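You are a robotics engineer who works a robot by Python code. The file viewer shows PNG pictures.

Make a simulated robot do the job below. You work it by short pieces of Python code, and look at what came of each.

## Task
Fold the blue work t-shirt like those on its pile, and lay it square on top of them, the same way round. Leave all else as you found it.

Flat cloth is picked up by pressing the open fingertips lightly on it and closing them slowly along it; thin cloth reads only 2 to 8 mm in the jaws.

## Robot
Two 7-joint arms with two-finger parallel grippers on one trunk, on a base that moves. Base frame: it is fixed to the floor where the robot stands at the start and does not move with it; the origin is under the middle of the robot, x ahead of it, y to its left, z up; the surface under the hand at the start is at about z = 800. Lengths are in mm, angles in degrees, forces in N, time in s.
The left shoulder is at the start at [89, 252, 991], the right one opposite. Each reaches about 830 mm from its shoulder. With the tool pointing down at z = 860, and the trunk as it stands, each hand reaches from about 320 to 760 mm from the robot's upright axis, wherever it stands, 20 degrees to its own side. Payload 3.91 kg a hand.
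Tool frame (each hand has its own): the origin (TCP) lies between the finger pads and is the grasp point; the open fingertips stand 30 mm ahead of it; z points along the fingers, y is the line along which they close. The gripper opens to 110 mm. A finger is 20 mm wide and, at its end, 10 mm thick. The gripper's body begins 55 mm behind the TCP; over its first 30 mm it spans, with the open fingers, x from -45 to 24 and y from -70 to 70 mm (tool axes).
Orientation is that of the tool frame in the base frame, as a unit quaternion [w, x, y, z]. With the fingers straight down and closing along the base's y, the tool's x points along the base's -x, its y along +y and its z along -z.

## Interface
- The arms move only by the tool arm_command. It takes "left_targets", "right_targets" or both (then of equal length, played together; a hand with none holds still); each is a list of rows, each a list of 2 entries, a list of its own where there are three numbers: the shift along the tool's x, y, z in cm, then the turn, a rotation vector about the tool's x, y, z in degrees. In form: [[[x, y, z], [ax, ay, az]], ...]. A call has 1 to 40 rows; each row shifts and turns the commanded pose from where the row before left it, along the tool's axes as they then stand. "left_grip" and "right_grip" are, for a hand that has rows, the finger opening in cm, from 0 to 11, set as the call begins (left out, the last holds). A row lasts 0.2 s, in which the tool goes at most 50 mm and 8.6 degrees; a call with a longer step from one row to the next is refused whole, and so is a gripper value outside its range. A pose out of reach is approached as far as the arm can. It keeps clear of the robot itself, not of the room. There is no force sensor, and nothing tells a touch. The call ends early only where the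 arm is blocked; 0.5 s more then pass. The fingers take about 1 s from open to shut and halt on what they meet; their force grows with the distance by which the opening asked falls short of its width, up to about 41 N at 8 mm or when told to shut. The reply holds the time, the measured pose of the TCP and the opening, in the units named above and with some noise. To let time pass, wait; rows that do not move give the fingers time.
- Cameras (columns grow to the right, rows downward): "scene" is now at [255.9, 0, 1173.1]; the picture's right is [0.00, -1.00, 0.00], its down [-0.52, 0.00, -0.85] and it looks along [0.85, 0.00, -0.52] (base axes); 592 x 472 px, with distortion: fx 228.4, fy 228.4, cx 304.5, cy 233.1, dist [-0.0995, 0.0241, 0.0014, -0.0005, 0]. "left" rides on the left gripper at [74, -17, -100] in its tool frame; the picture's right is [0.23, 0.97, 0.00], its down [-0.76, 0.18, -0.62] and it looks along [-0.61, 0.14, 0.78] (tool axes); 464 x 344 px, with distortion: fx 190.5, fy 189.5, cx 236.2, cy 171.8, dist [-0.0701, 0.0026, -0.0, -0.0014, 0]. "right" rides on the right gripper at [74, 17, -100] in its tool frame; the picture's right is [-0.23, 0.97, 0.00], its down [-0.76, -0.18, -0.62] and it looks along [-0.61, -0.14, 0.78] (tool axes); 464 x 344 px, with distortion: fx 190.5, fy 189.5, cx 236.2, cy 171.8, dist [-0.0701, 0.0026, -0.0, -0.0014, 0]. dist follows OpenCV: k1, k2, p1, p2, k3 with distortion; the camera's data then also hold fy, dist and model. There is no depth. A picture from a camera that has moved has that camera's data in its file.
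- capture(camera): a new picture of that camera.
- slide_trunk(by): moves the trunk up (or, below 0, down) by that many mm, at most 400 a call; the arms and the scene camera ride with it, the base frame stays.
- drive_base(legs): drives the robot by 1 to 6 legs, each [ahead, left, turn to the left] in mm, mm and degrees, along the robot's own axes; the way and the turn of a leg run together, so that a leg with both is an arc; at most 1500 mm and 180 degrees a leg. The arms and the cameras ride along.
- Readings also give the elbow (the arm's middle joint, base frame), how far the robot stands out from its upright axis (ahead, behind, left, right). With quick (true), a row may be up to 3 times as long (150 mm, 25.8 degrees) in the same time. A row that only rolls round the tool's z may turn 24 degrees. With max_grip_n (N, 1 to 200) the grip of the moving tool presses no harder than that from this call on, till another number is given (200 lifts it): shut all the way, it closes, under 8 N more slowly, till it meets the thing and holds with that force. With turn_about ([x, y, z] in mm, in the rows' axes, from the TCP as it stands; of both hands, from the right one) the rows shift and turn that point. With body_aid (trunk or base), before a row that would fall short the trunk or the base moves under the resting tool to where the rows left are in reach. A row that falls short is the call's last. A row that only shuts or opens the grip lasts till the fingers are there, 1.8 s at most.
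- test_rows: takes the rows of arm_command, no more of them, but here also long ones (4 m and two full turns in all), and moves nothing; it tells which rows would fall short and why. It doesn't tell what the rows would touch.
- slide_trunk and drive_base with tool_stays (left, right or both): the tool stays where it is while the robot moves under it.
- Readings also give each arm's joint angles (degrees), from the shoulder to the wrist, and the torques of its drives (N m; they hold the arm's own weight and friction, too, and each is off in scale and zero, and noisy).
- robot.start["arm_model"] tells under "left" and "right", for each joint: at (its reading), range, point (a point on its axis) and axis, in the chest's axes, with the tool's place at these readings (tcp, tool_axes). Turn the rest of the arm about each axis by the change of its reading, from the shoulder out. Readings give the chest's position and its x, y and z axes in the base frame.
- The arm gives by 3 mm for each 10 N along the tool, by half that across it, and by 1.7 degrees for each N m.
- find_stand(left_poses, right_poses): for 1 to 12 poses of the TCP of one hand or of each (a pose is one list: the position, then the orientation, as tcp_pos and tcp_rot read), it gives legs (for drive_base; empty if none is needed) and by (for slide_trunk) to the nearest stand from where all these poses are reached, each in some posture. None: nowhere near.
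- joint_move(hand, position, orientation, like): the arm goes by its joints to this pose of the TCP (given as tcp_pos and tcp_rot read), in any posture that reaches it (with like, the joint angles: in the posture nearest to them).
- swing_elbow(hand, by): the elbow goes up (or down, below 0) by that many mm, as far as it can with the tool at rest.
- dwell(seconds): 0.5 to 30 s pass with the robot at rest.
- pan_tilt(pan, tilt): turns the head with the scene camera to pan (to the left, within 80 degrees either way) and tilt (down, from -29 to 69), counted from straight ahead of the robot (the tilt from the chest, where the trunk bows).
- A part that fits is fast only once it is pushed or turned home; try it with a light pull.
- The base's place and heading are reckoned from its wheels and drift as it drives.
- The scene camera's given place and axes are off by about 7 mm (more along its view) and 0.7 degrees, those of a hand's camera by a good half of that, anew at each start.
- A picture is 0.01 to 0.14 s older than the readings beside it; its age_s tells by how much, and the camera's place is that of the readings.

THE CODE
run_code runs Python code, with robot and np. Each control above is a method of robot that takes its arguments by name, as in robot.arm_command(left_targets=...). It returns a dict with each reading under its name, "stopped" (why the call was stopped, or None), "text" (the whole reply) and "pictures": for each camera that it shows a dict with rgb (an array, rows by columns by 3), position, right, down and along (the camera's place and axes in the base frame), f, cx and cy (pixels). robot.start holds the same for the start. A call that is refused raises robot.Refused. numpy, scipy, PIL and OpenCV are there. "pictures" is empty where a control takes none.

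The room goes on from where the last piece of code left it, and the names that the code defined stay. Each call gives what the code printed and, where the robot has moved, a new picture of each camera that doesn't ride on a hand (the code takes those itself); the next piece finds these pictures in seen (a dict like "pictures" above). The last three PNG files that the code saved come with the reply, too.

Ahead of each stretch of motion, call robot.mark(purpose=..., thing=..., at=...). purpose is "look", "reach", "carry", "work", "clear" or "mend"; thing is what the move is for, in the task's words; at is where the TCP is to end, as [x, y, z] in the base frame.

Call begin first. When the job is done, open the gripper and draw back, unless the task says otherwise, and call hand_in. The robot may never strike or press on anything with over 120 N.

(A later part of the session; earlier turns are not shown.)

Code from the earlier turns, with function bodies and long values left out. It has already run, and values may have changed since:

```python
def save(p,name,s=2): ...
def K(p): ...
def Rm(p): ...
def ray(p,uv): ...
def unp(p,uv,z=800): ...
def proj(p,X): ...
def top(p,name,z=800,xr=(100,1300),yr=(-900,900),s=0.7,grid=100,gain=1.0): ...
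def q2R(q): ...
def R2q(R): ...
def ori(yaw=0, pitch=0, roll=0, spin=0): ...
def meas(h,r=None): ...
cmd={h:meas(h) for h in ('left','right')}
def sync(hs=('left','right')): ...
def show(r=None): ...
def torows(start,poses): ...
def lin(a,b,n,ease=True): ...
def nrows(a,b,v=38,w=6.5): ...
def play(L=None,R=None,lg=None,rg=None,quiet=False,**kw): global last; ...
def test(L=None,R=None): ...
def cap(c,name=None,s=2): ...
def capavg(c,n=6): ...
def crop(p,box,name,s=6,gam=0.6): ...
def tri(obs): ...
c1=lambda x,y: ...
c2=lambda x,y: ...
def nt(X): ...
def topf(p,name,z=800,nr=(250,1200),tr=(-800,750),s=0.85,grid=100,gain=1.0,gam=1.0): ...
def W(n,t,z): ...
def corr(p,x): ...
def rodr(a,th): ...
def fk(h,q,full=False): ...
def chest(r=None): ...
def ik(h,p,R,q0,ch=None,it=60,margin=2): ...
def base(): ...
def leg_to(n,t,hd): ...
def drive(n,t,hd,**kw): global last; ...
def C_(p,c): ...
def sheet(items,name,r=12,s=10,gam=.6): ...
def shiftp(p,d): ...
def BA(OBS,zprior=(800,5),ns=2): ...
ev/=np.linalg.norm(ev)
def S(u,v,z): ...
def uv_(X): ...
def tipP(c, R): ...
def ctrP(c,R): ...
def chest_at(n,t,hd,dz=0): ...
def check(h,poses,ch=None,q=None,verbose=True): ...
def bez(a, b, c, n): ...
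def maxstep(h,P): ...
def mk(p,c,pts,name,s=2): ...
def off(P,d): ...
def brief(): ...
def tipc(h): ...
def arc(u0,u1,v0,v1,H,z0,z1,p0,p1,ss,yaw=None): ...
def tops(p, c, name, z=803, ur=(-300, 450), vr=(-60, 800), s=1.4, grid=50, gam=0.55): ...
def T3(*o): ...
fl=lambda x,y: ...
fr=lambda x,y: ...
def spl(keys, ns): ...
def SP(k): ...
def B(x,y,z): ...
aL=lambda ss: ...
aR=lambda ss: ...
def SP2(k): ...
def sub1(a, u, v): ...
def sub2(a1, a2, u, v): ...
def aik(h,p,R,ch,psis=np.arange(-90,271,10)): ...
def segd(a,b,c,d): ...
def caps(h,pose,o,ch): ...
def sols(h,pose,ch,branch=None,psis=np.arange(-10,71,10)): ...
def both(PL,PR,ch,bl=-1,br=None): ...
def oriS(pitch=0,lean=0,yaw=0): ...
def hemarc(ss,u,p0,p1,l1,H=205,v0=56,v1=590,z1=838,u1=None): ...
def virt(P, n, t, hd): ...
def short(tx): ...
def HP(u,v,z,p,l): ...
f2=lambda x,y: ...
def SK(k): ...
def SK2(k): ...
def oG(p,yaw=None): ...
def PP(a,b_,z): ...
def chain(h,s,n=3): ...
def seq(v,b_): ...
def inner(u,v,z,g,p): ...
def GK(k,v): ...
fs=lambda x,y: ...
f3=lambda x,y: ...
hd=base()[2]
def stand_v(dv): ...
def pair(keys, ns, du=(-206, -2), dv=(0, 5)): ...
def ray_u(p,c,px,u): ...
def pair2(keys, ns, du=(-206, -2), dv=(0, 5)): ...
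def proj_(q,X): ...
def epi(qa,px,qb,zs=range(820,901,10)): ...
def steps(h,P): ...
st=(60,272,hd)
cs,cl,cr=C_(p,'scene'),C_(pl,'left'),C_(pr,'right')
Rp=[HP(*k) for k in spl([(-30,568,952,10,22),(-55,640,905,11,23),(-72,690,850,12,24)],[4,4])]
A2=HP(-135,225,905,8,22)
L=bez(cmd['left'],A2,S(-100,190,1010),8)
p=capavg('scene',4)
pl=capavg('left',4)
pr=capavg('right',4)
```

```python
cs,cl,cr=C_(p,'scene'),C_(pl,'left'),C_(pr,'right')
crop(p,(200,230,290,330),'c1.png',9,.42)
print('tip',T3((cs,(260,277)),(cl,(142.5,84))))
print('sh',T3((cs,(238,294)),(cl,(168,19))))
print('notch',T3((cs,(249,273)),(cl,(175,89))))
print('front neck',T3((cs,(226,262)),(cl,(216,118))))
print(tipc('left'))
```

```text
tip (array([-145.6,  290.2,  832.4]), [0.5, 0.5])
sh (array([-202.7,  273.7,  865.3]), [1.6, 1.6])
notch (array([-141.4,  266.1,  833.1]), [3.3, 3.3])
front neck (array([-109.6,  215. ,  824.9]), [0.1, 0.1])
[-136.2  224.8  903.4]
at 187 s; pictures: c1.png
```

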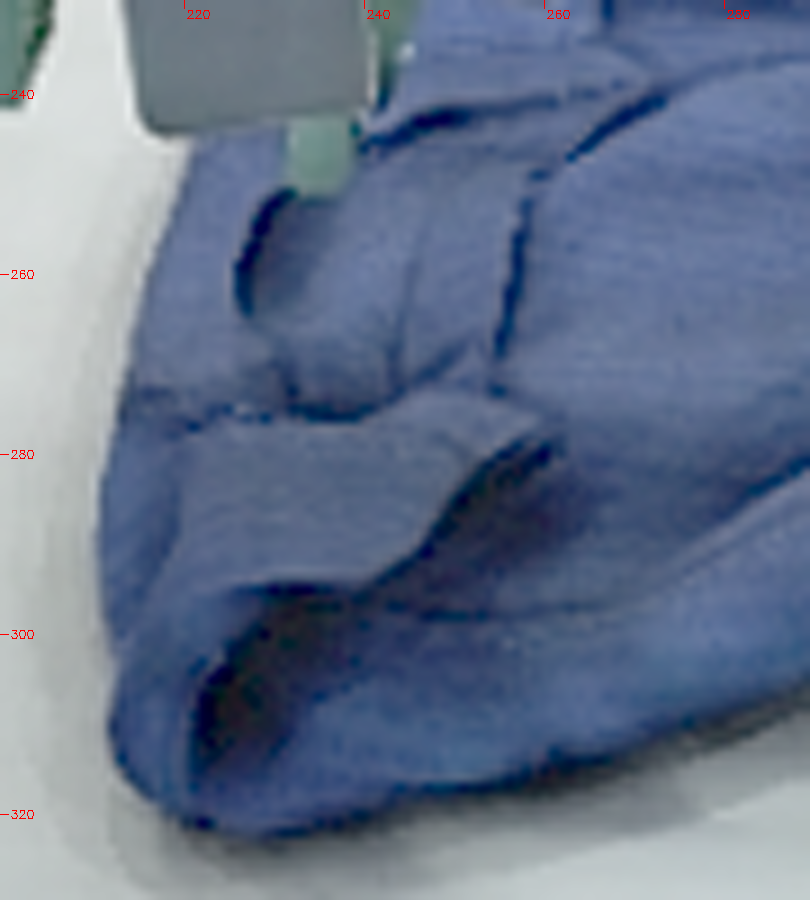

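```python
G2=HP(-160,282,835,5,35)
L=bez(cmd['left'],G2,S(-160,330,905),7); print(steps('left',L),test(L)[:200])
play(L,quiet=True); brief()
y=G2[1].apply([0,1,0]); y=y*np.sign(-(y@ev)); z_=G2[1].apply([0,0,1])
Gc=[off(G2,y*8+z_*5),off(G2,y*15+z_*9),off(G2,y*17+z_*10)]
play(Gc+[Gc[-1]]*2,lg=0,quiet=True); brief(); print(tipc('left'))
pl=capavg('left',3); crop(pl,(100,0,400,230),'c2.png',3,.42)
```

```text
(np.float64(23.337041328104505), np.float64(2.589090842207511)) every row is in reach
t 188.5 | left z 859.1 err [-2.5 -1.4 -0.4] grip 45.1 tq [16.53, 4.6, 5.11, -2.72, -0.17, -0.51] | right z 878.1 err [-2.2 -1.2  1.3] grip 4.0 tq [13.6, 3.03, 8.91, 0.49, 0.32, -0.5]
t 189.6 | left z 860.9 err [ 1.1 -0.7 -0.1] grip 0.0 tq [15.82, 2.37, 5.06, -3.13, -0.1, -0.59] | right z 878.3 err [-2.2 -1.1  1.5] grip 4.0 tq [14.0, 2.61, 8.31, 0.38, 0.26, -0.53]
[-159.   262.6  836.4]
at 190 s; pictures: scene, c2.png
```

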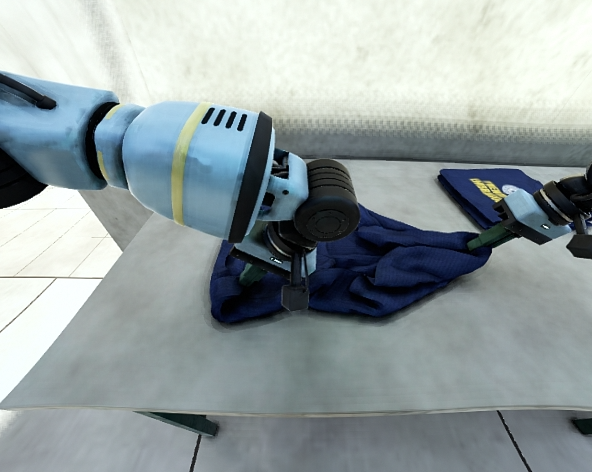

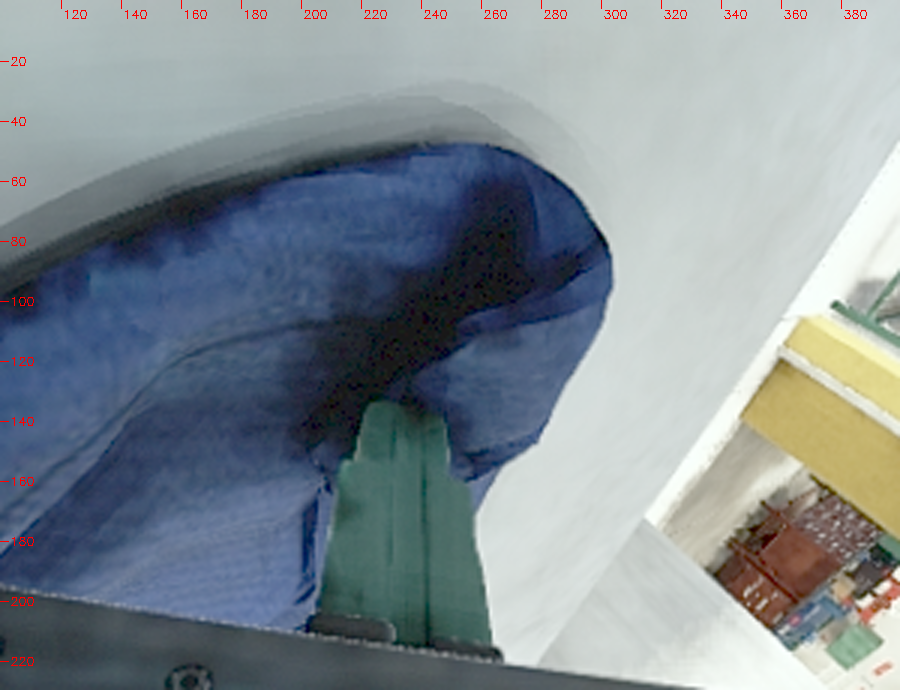

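```python
K=spl([(-159,263,836,5,35),(-172,300,852,5,33),(-180,308,826,5,30),(-180,262,820,5,26),(-177,218,828,5,12),(-172,170,834,5,-3),(-168,120,820,5,-12),(-168,75,816,5,-15),(-160,55,870,8,-18)],[2,2,3,3,3,3,2,2])
L=[HP(*k) for k in K]; print(steps('left',L),test(L)[:200])
robot.mark(purpose='mend',thing='collar of the blue work t-shirt',at=list(map(float,L[-1][0])))
play(L,quiet=True); brief()
p=capavg('scene',4); pl=capavg('left',4)
crop(p,(100,170,400,370),'c1.png',3.5,.42); crop(pl,(0,0,464,230),'c2.png',2.4,.42)
```

```text
(np.float64(38.18830912756145), np.float64(5.31609195402299)) every row is in reach
t 194.1 | left z 900.6 err [ 0.1 -2.4  2.3] grip 0.0 tq [11.57, -6.41, 6.07, -1.78, 0.21, 0.1] | right z 878.1 err [-2.2 -1.2  1.3] grip 4.0 tq [13.52, 2.34, 8.77, 0.51, 0.28, -0.48]
at 194 s; pictures: scene, c1.png, c2.png
```

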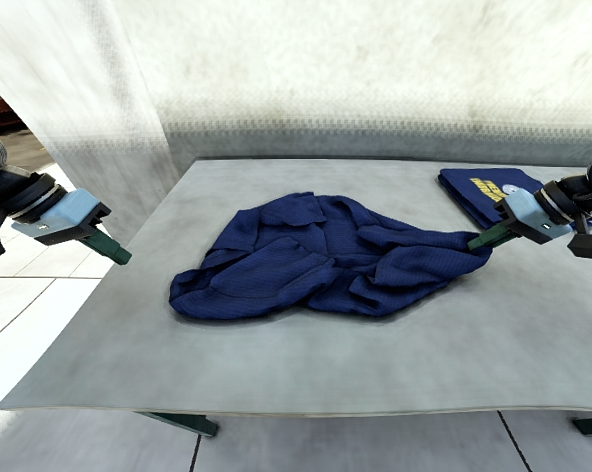

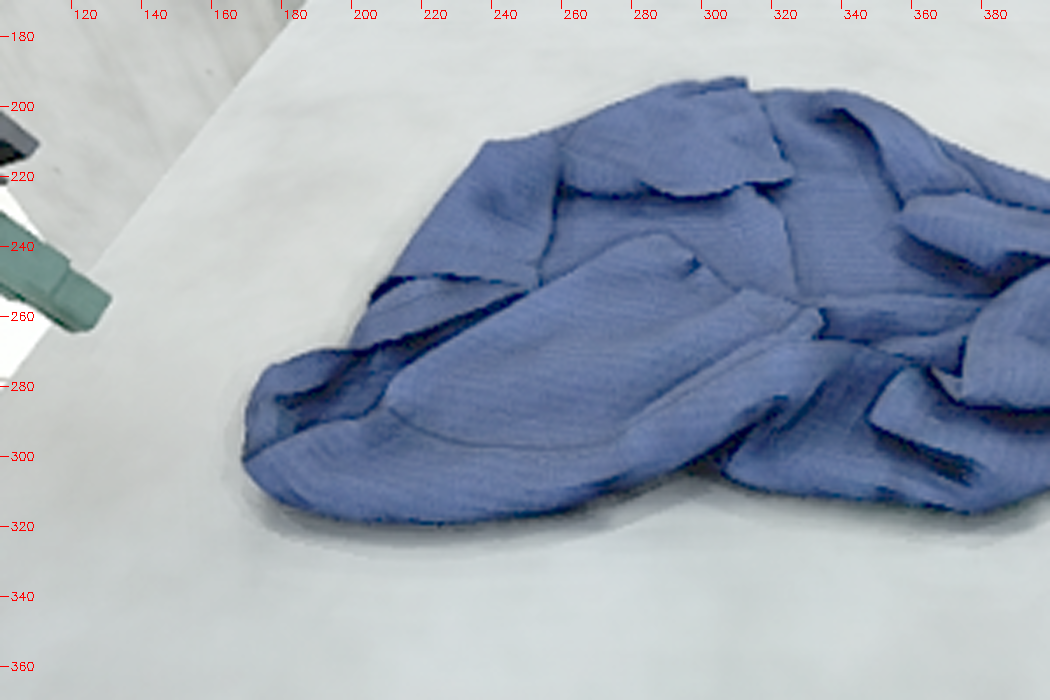

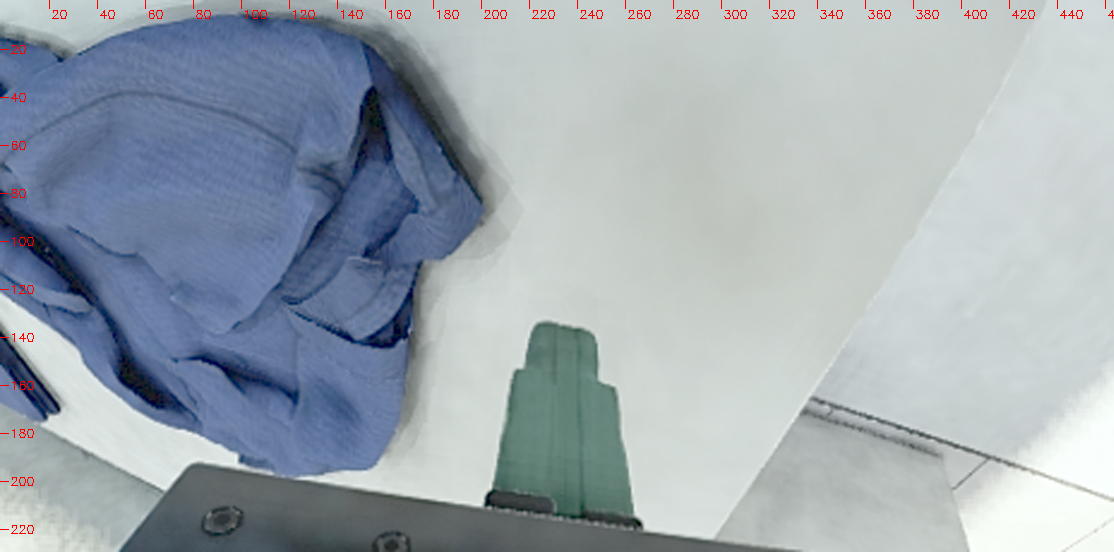

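```python
p=capavg('scene',8); pl=capavg('left',6); pr=capavg('right',4)
cs,cl,cr=C_(p,'scene'),C_(pl,'left'),C_(pr,'right')
_=tops(p,'scene','t1.png',815,(-300,250),(50,800),1.5,gam=.45)
_=tops(pl,'left','t2.png',815,(-300,250),(50,500),2,gam=.45)
crop(pl,(60,20,220,205),'c2.png',5.5,.42)
print('far tip',T3((cs,(253,252)),(cl,(118,126))))
print('front neck',T3((cs,(210,249)),(cl,(168,142))))
print('near tip',T3((cs,(177,274)),(cl,(199,88))))
print('near sh',T3((cs,(170,300)),(cl,(153,22))))
print('far sh',T3((cs,(258,222)),(cl,(122,160))))
print('far c',T3((cs,(239,210)),(cl,(158,192))))
```

```text
Traceback (most recent call last):
  File "code112", line 6, in <module>
    print('far tip',T3((cs,(253,252)),(cl,(118,126))))
                    ~~^^^^^^^^^^^^^^^^^^^^^^^^^^^^^^^
  File "code26", line 3, in T3
    def T3(*o): X,e=tri(list(o)); return uv_(X)[0],e
                    ~~~^^^^^^^^^
  File "code6", line 5, in tri
    d=ray(p,uv)[0]; d/=np.linalg.norm(d); M=np.eye(3)-np.outer(d,d); A+=M; b+=M@p['position']; L.append((M,p['position']))
      ~~~^^^^^^
  File "code2", line 7, in ray
    n=cv2.undistortPointsIter(uv,K(p),np.array(p['dist']),None,None,(3,100,1e-9)).reshape(-1,2)
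                                 ~^^^
TypeError: 'numpy.ndarray' object is not callable
at 194 s; pictures: t1.png, t2.png, c2.png
```

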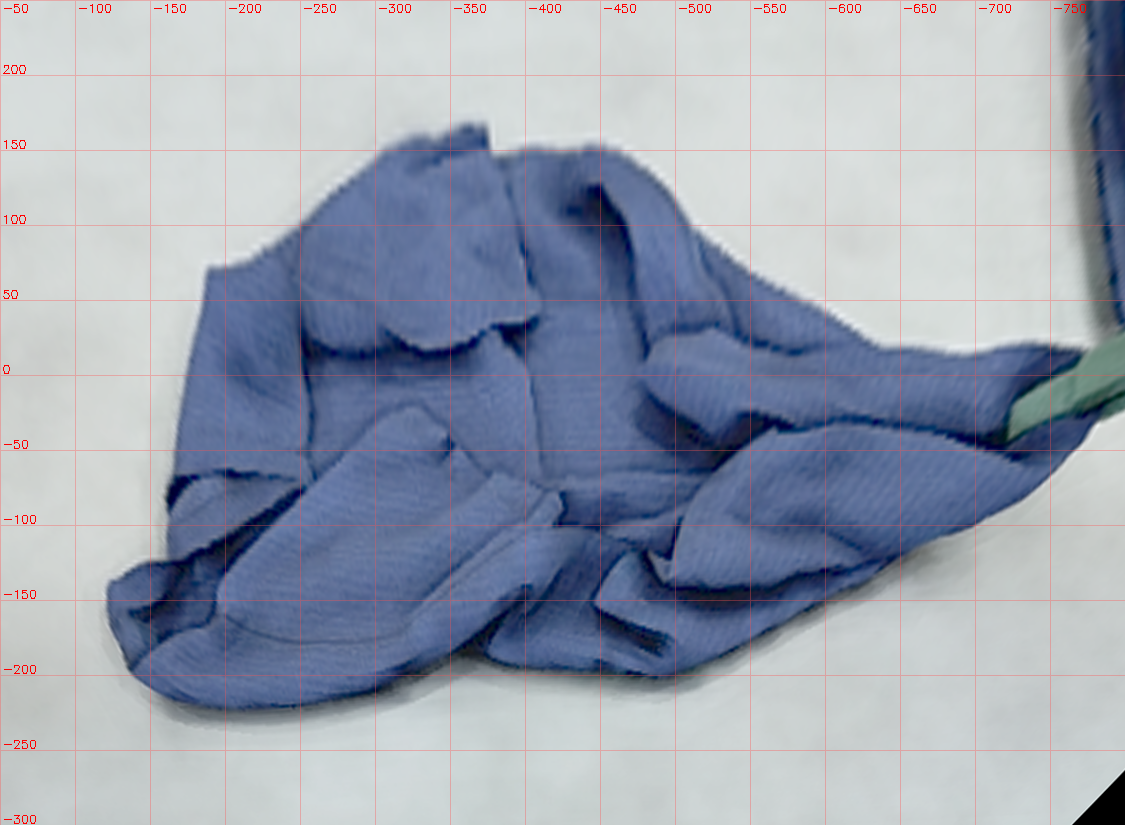

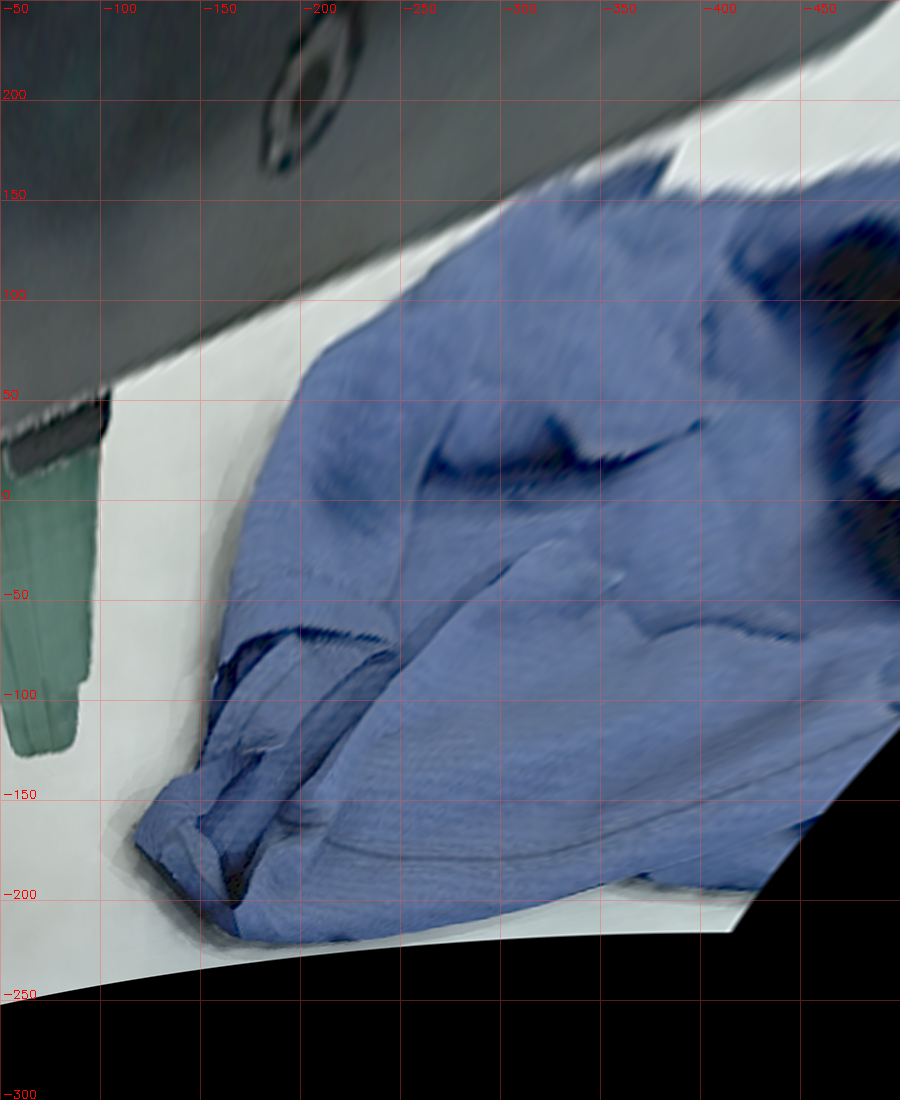

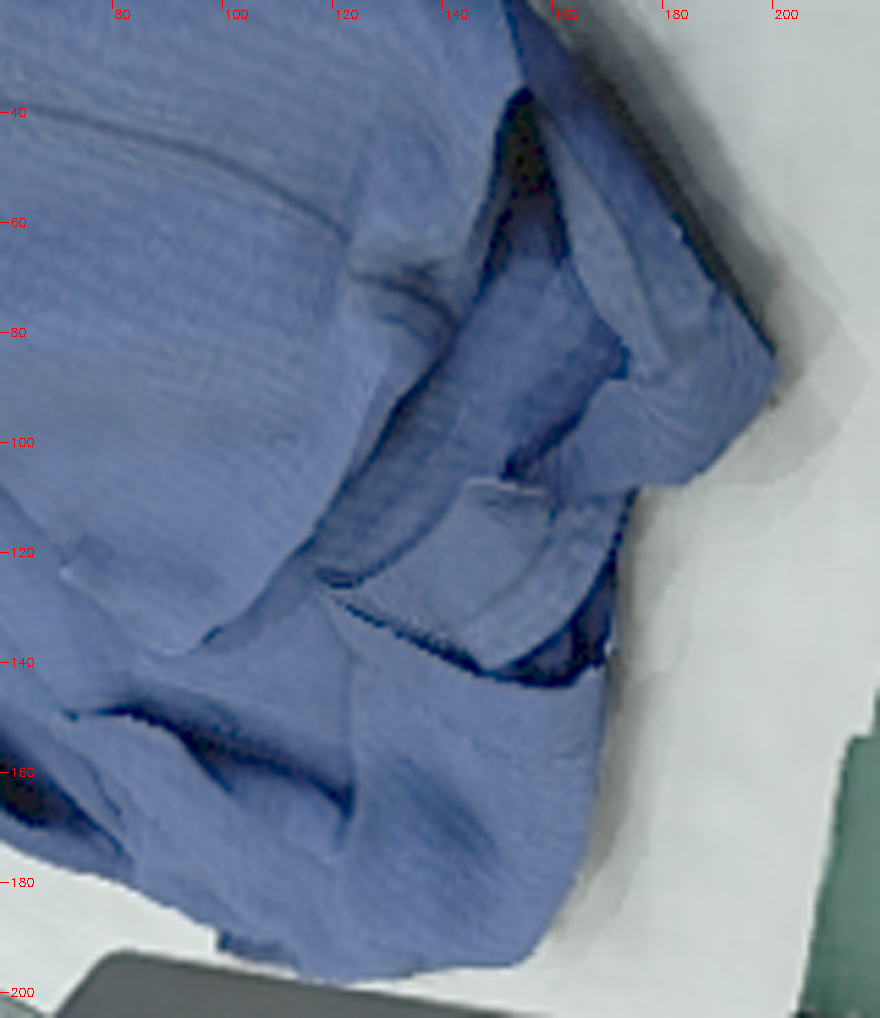

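```python
def K(p): return np.array([[p['f'],0,p['cx']],[0,p.get('fy',p['f']),p['cy']],[0,0,1.]])
crop(p,(160,195,300,325),'c1.png',7,.42)
print('far tip',T3((cs,(253,252)),(cl,(118,126))))
print('band',T3((cs,(222,248)),(cl,(158,144))))
print('front neck',T3((cs,(211,249)),(cl,(168,141))))
print('near tip',T3((cs,(177,274)),(cl,(199,88))))
print('near sh',T3((cs,(170,300)),(cl,(155,36))))
print('far sh',T3((cs,(258,225)),(cl,(123,168))))
print('far c',T3((cs,(239,210)),(cl,(155,194))))
for px in [(135,136),(145,141),(158,144),(123,150),(123,165)]:
    print(px); epi(cl,px,cs,range(805,846,10))
```

```text
far tip (array([-66.1, 256. , 808. ]), [0.6, 0.6])
band (array([-58.8, 186.1, 807.3]), [1.3, 1.3])
front neck (array([-71.2, 166.7, 811.1]), [4.5, 4.5])
near tip (array([-152.2,  124.9,  813.2]), [12.9, 12.9])
near sh (array([-207.5,  151.6,  835.3]), [2.0, 2.0])
far sh (array([  7.2, 253.3, 823.7]), [2.1, 2.1])
far c (array([ 54. , 196.5, 824.3]), [2.3, 2.3])
(135, 136)
805 [-56.6 229.1] [241.9 249.5]
815 [-67.2 218.3] [234.7 249.6]
825 [-77.7 207.6] [227.1 249.7]
835 [-88.3 196.8] [219.1 249.8]
845 [-98.9 186.1] [210.7 249.9]
(145, 141)
805 [-54.1 211.2] [234.1 248.3]
815 [-64.9 201.4] [227.2 248.4]
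825 [-75.6 191.7] [219.9 248.6]
835 [-86.3 181.9] [212.3 248.7]
845 [-97.  172.1] [204.1 248.9]
(158, 144)
805 [-58.2 187.4] [222.9 249.2]
815 [-68.7 178.9] [216.4 249.3]
825 [-79.2 170.5] [209.4 249.4]
835 [-89.7 162. ] [202.1 249.5]
845 [-100.2  153.5] [194.4 249.6]
(123, 150)
805 [-12.5 264.6] [262.1 236.1]
815 [-25.5 252. ] [254.8 236.6]
825 [-38.4 239.3] [247.  237.1]
835 [-51.4 226.6] [238.7 237.6]
845 [-64.4 213.9] [229.9 238.1]
(123, 165)
805 [ 31.  277.6] [270.9 224.1]
815 [ 15.7 264.2] [263.7 224.8]
825 [  0.3 250.8] [256.1 225.6]
835 [-15.  237.4] [248.  226.4]
845 [-30.4 224. ] [239.3 227.3]
at 194 s; pictures: c1.png
```

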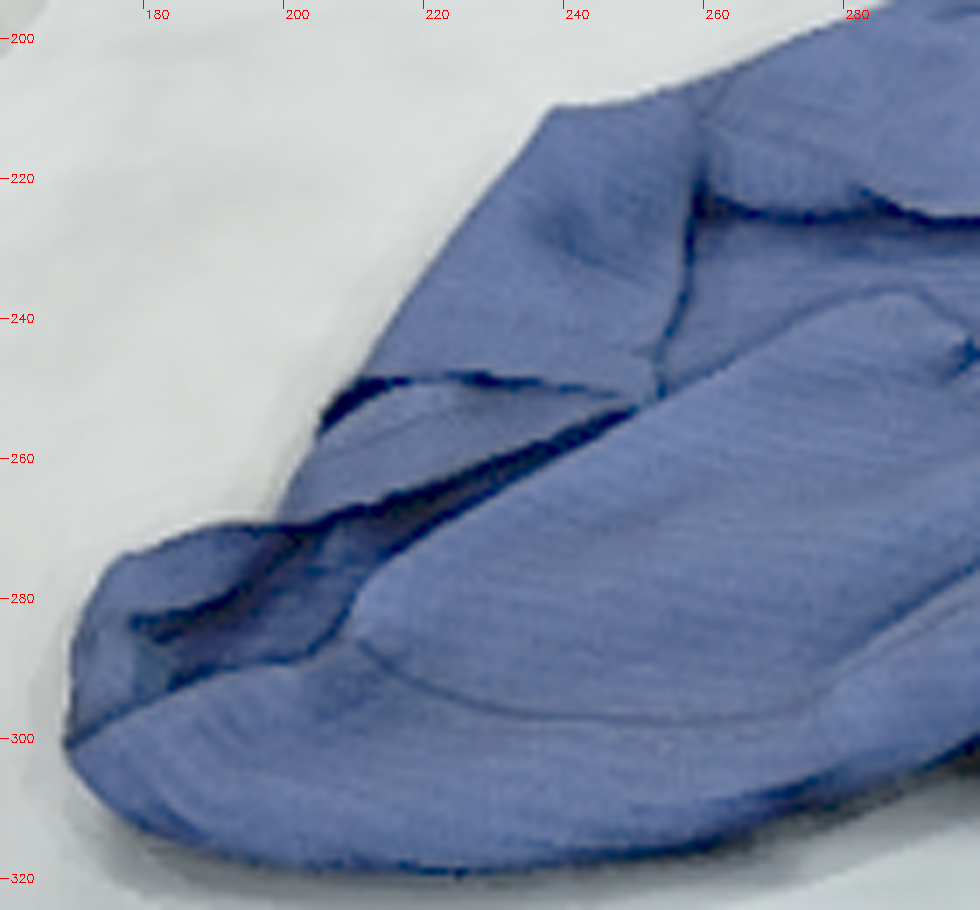

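```python
Kk=spl([(-160,55,870,8,-18),(-90,170,900,8,5),(-20,275,850,6,26),(-8,282,813,5,28),(-8,240,810,5,26),(-10,205,817,5,14),(-14,165,825,5,0),(-18,120,813,5,-10),(-22,75,810,5,-14),(-40,55,880,8,-18)],[4,4,2,2,2,3,3,2,2])
L=[HP(*k) for k in Kk]; print(steps('left',L),test(L)[:200])
robot.mark(purpose='mend',thing='collar of the blue work t-shirt',at=list(map(float,L[-1][0])))
play(L,quiet=True); brief()
p=capavg('scene',6); pl=capavg('left',4)
crop(p,(100,170,400,370),'c1.png',3.5,.42); crop(pl,(0,0,464,230),'c2.png',2.4,.42)
_=tops(p,'scene','t1.png',812,(-300,250),(50,800),1.5,gam=.45)
```

```text
(np.float64(50.15815241091469), np.float64(6.8949579831932795)) every row is in reach
Traceback (most recent call last):
  File "code114", line 4, in <module>
    play(L,quiet=True); brief()
    ~~~~^^^^^^^^^^^^^^
  File "code3", line 44, in play
    r=robot.arm_command(**a,**kw); last=r
Refused: row 24 steps farther than a row can; nothing moved
at 194 s; pictures: scene
```

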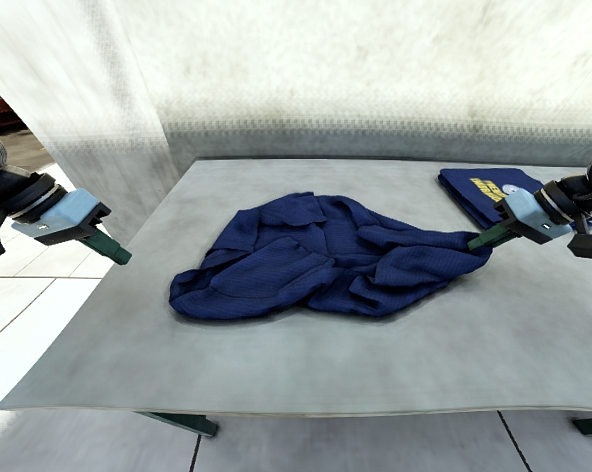

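```python
def fit(L=None,R=None,md=46,ma=8.0):
    n=len(L if L is not None else R); out={'left':[],'right':[]}; P={'left':L,'right':R}; prev=dict(cmd)
    for i in range(n):
        k=1
        for h in P:
            if P[h] is None: continue
            a,b=prev[h],P[h][i]
            k=max(k,int(np.ceil(np.linalg.norm(np.array(b[0])-np.array(a[0]))/md)),int(np.ceil(np.degrees((a[1].inv()*b[1]).magnitude())/ma)))
        for h in P:
            if P[h] is None: continue
            out[h]+=lin(prev[h],P[h][i],k,False); prev[h]=P[h][i]
    return (out['left'] if L is not None else None),(out['right'] if R is not None else None)
def go(L=None,R=None,lg=None,rg=None,**kw):
    L,R=fit(L,R); t=test(L,R)
    if 'short' in t: print('NOT MOVED:',t[:500]); return False
    play(L,R,lg,rg,quiet=True,**kw); brief(); return True
def look(n=6,z=812,ur=(-330,330),vr=(-20,820),s=1.4,hand=None):
    global p,pl,pr,cs,cl,cr
    p=capavg('scene',n); pl=capavg('left',4); pr=capavg('right',4)
    cs,cl,cr=C_(p,'scene'),C_(pl,'left'),C_(pr,'right')
    tops(p,'scene','t1.png',z,ur,vr,s,gam=.45)
    if hand in ('left','both'): crop(pl,(0,0,464,260),'cl.png',2.4,.42)
    if hand in ('right','both'): crop(pr,(0,0,464,260),'cr.png',2.4,.42)
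go(L); look(hand='left'); crop(p,(100,170,400,370),'c1.png',3.5,.42)
```

```text
t 199.5 | left z 907.9 err [-0.1  2.3 -0.4] grip 0.0 tq [16.47, -4.49, 6.28, -1.62, 0.36, 0.05] | right z 878.1 err [-2.  -1.1  1.3] grip 4.0 tq [14.14, 2.32, 8.31, 0.88, 0.23, -0.51]
at 199 s; pictures: scene, t1.png, cl.png, c1.png
```

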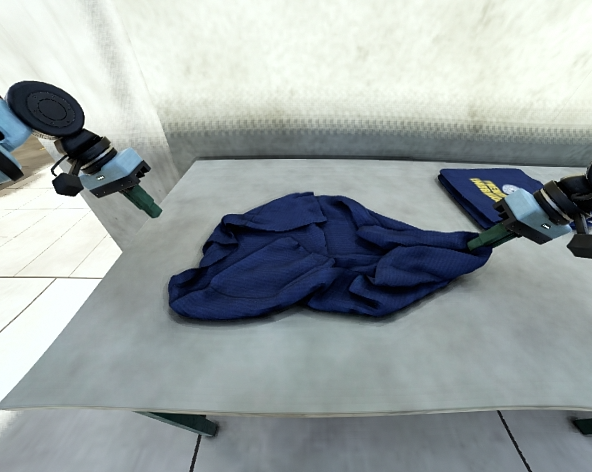

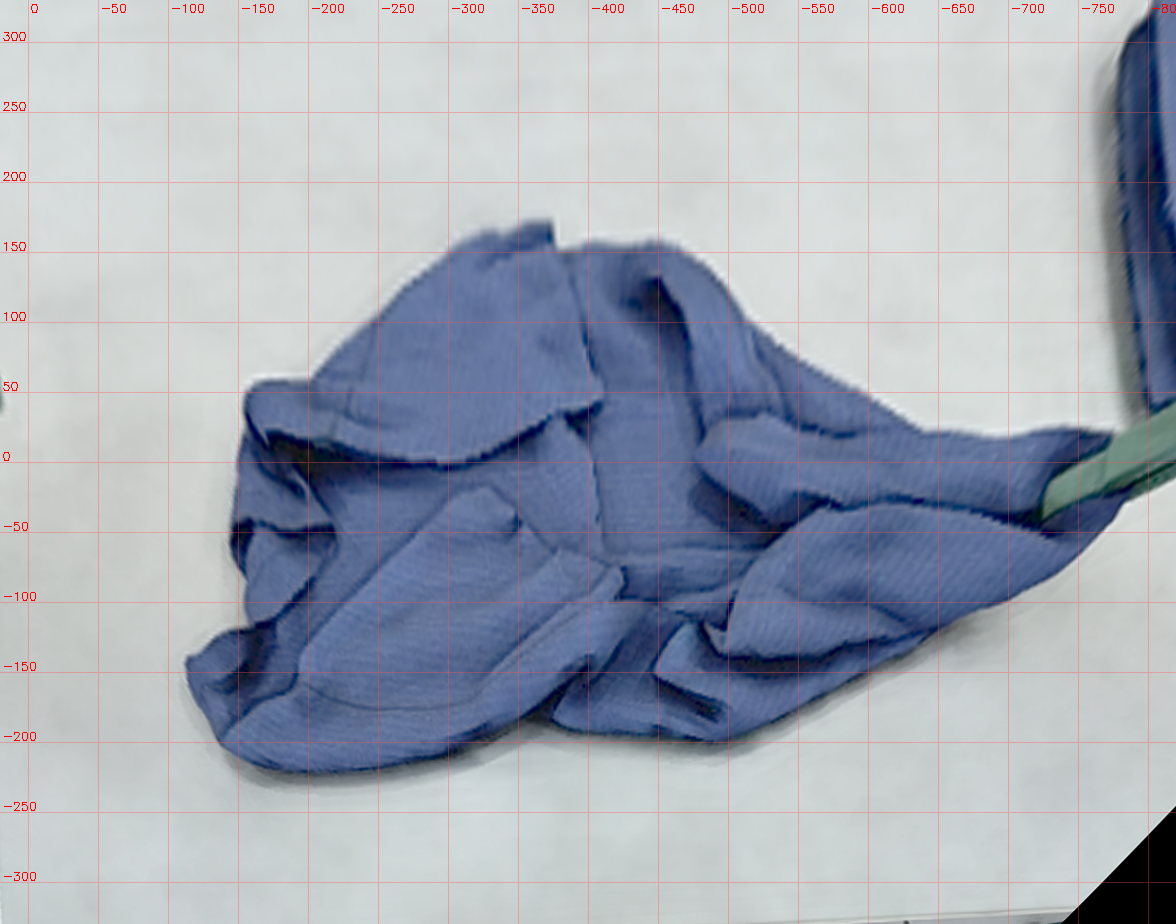

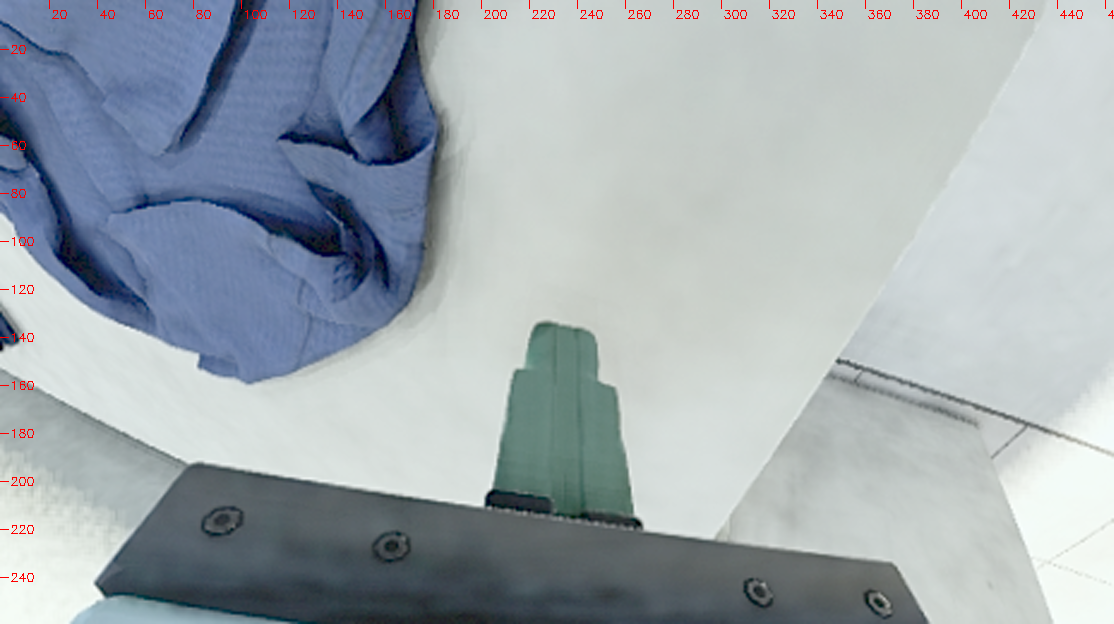

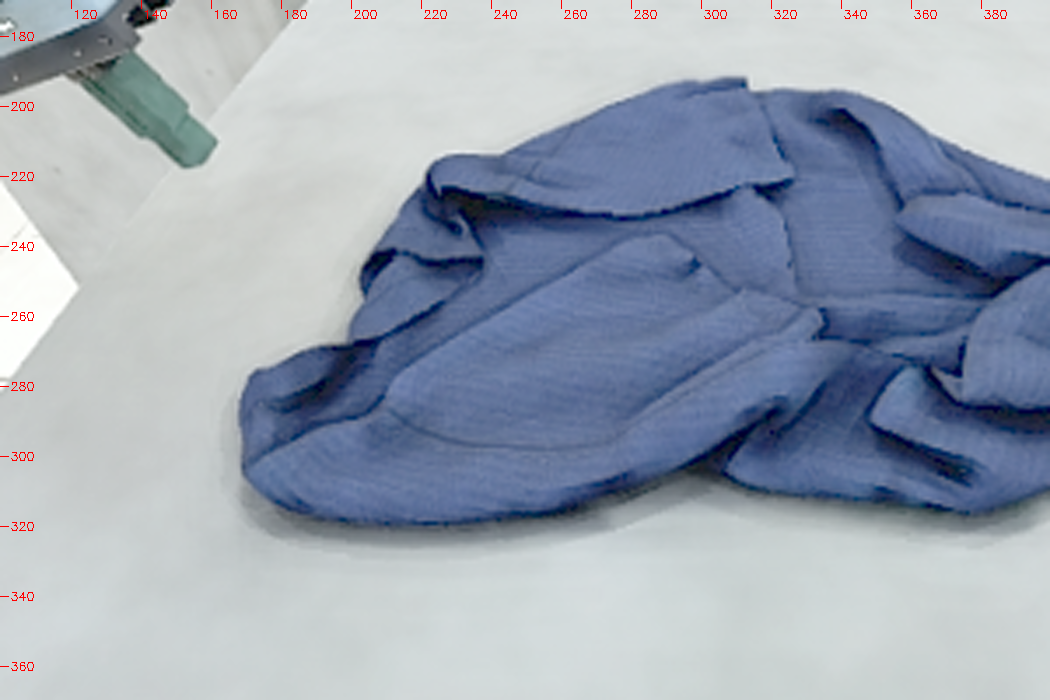

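```python
look(8,hand='left'); print(tipc('left'),tipc('right'),base())
crop(p,(180,200,280,300),'c1.png',9,.42); crop(pl,(90,0,200,140),'c2.png',7,.42)
print('far tip',T3((cs,(237.5,244)),(cl,(116,58))))
print('band',T3((cs,(212,242)),(cl,(166,68))))
print('band2',T3((cs,(203,250)),(cl,(181,60))))
print('band3',T3((cs,(222,243)),(cl,(147,64))))
print('sh',T3((cs,(232,231)),(cl,(135,80))))
print('sh2',T3((cs,(223,222)),(cl,(152,108))))
print('sleeve end',T3((cs,(326,221)),(cl,(44,89))))
print('sleeve mid',T3((cs,(283,231)),(cl,(85,83))))
```

```text
[-40.9  52.9 879.7] [-73.6 691.7 851.3] [139.5 235.5 -16. ]
far tip (array([-53.1, 221.1, 818.2]), [0.2, 0.2])
band (array([-51.8, 160.9, 813.9]), [4.0, 4.0])
band2 (array([-65. , 144.7, 806.3]), [0.5, 0.5])
band3 (array([-51.7, 184.2, 814. ]), [2.5, 2.5])
sh (array([-28.6, 200.4, 823.1]), [7.0, 7.0])
sh2 (array([ -4.9, 174.3, 829.7]), [5.7, 5.7])
sleeve end (array([ 35.7, 409.1, 814.4]), [2.0, 2.0])
sleeve mid (array([  4.6, 309.8, 805.4]), [2.0, 2.0])
at 199 s; pictures: cl.png, c1.png, c2.png
```

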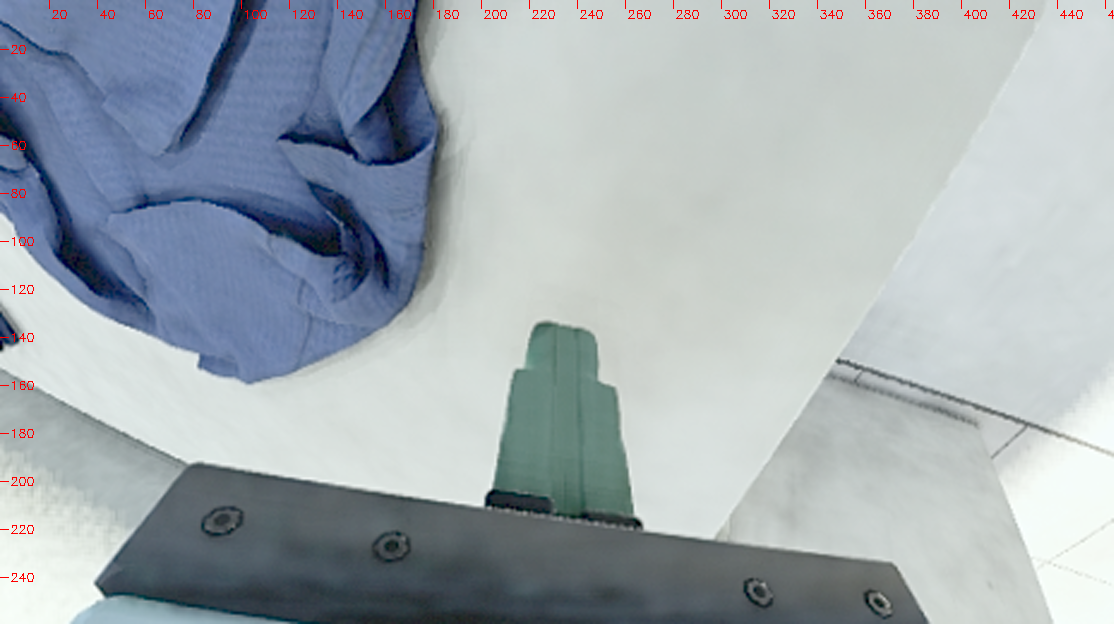

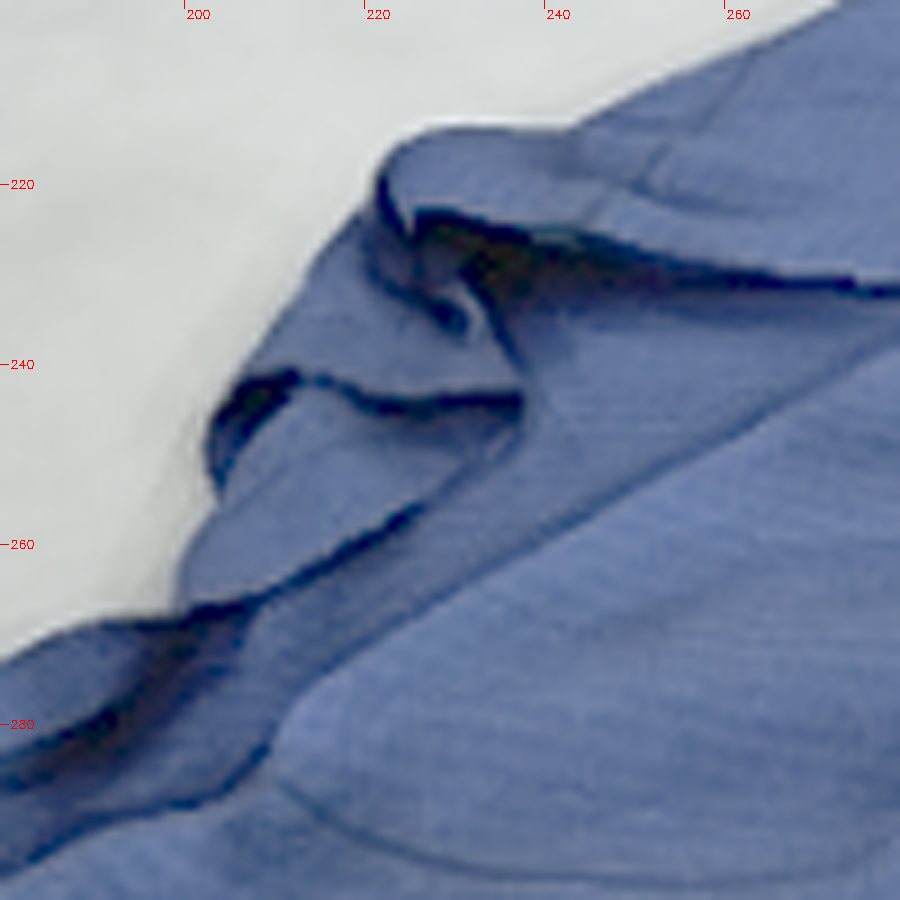

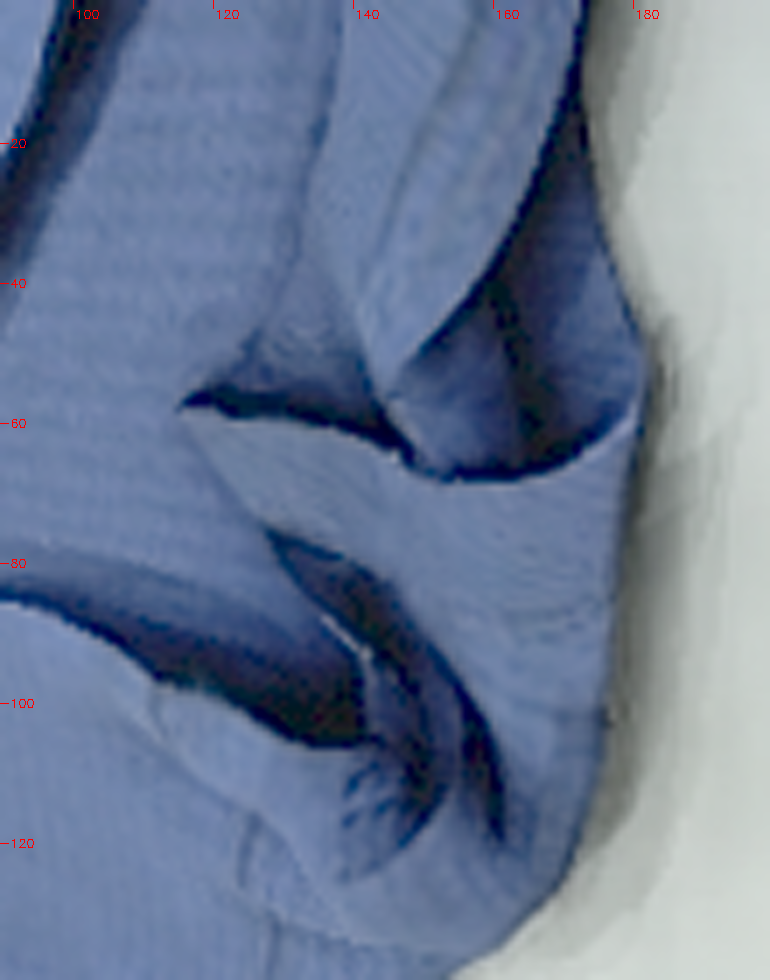

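```python
robot.mark(purpose='reach',thing='collar of the blue work t-shirt',at=list(map(float,S(-46,214,836))))
G3=HP(-45,215,805.5,2,0)
L=bez(cmd['left'],HP(-45,215,830,2,0),S(-45,190,930),7)+lin(HP(-45,215,830,2,0),G3,2)
go(L,lg=4.6); print(tipc('left'))
go([off(G3,-ev*8),off(G3,-ev*16),off(G3,-ev*21),off(G3,-ev*22),off(G3,-ev*22)],lg=0); print(tipc('left'))
pl=capavg('left',3); crop(pl,(100,0,400,230),'c2.png',3,.42)
```

```text
t 201.8 | left z 834.9 err [ 0.6 -1.1 -0.6] grip 45.9 tq [17.39, -0.93, 5.43, -2.3, -0.01, -0.06] | right z 878.2 err [-2.1 -1.   1.4] grip 4.0 tq [14.05, 2.7, 8.93, 0.66, 0.29, -0.61]
[-44.1 215.8 804.9]
t 203.1 | left z 834.7 err [ 0.3 -0.4 -0.8] grip 2.1 tq [17.83, -1.14, 5.52, -2.56, 0.01, -0.2] | right z 878.1 err [-2.1 -1.1  1.3] grip 4.0 tq [14.69, 2.4, 8.78, 0.36, 0.28, -0.56]
[-44.6 193.3 804.7]
at 203 s; pictures: scene, c2.png
```

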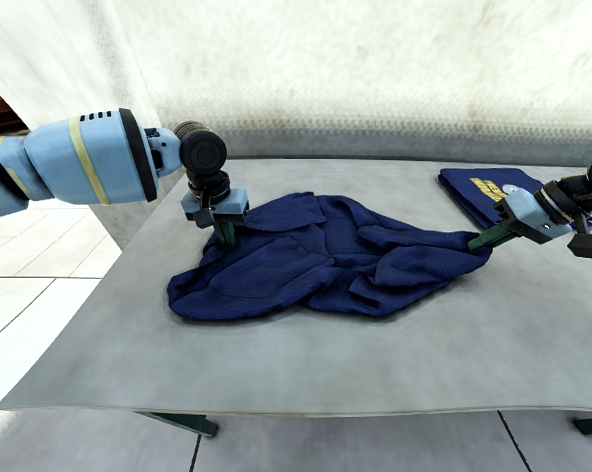

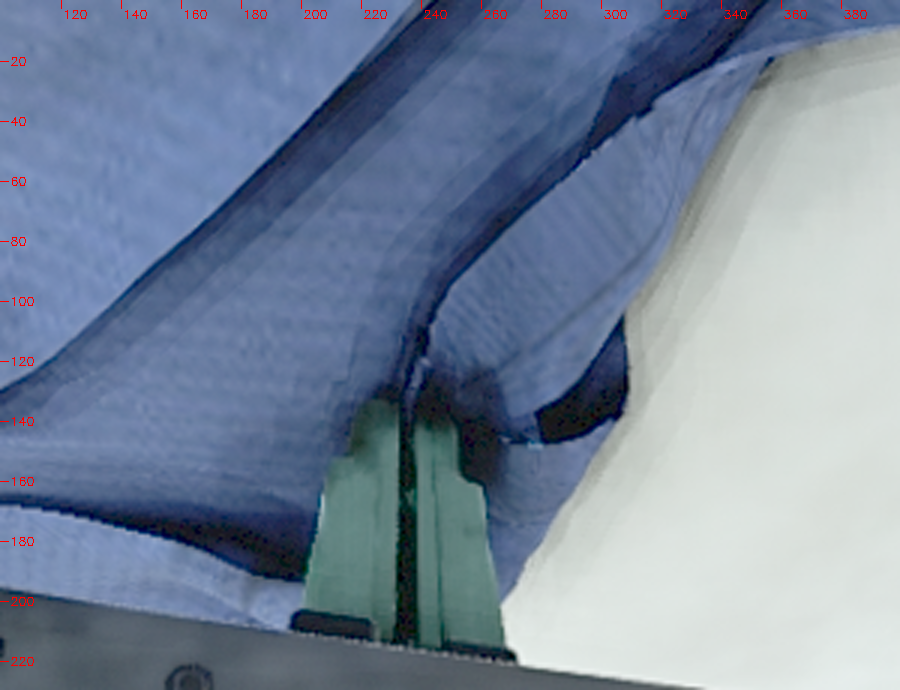

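```python
Kk=spl([(-45,193,805.5,2,0),(-43,175,845,3,-8),(-36,120,850,4,-25),(-30,60,830,5,-42)],[2,3,4])
L=[HP(*k) for k in Kk]
robot.mark(purpose='mend',thing='collar of the blue work t-shirt',at=list(map(float,L[-1][0])))
go(L); look(hand='left'); crop(p,(100,170,520,370),'c1.png',2.8,.42)
```

```text
t 205.3 | left z 851.2 err [ 0.9  0.9 -1. ] grip 2.1 tq [17.18, 0.7, 5.75, -0.76, 0.45, 0.09] | right z 877.9 err [-1.8 -0.9  1.1] grip 4.0 tq [13.95, 2.78, 8.54, -0.11, 0.14, -0.39]
at 206 s; pictures: scene, t1.png, cl.png, c1.png
```

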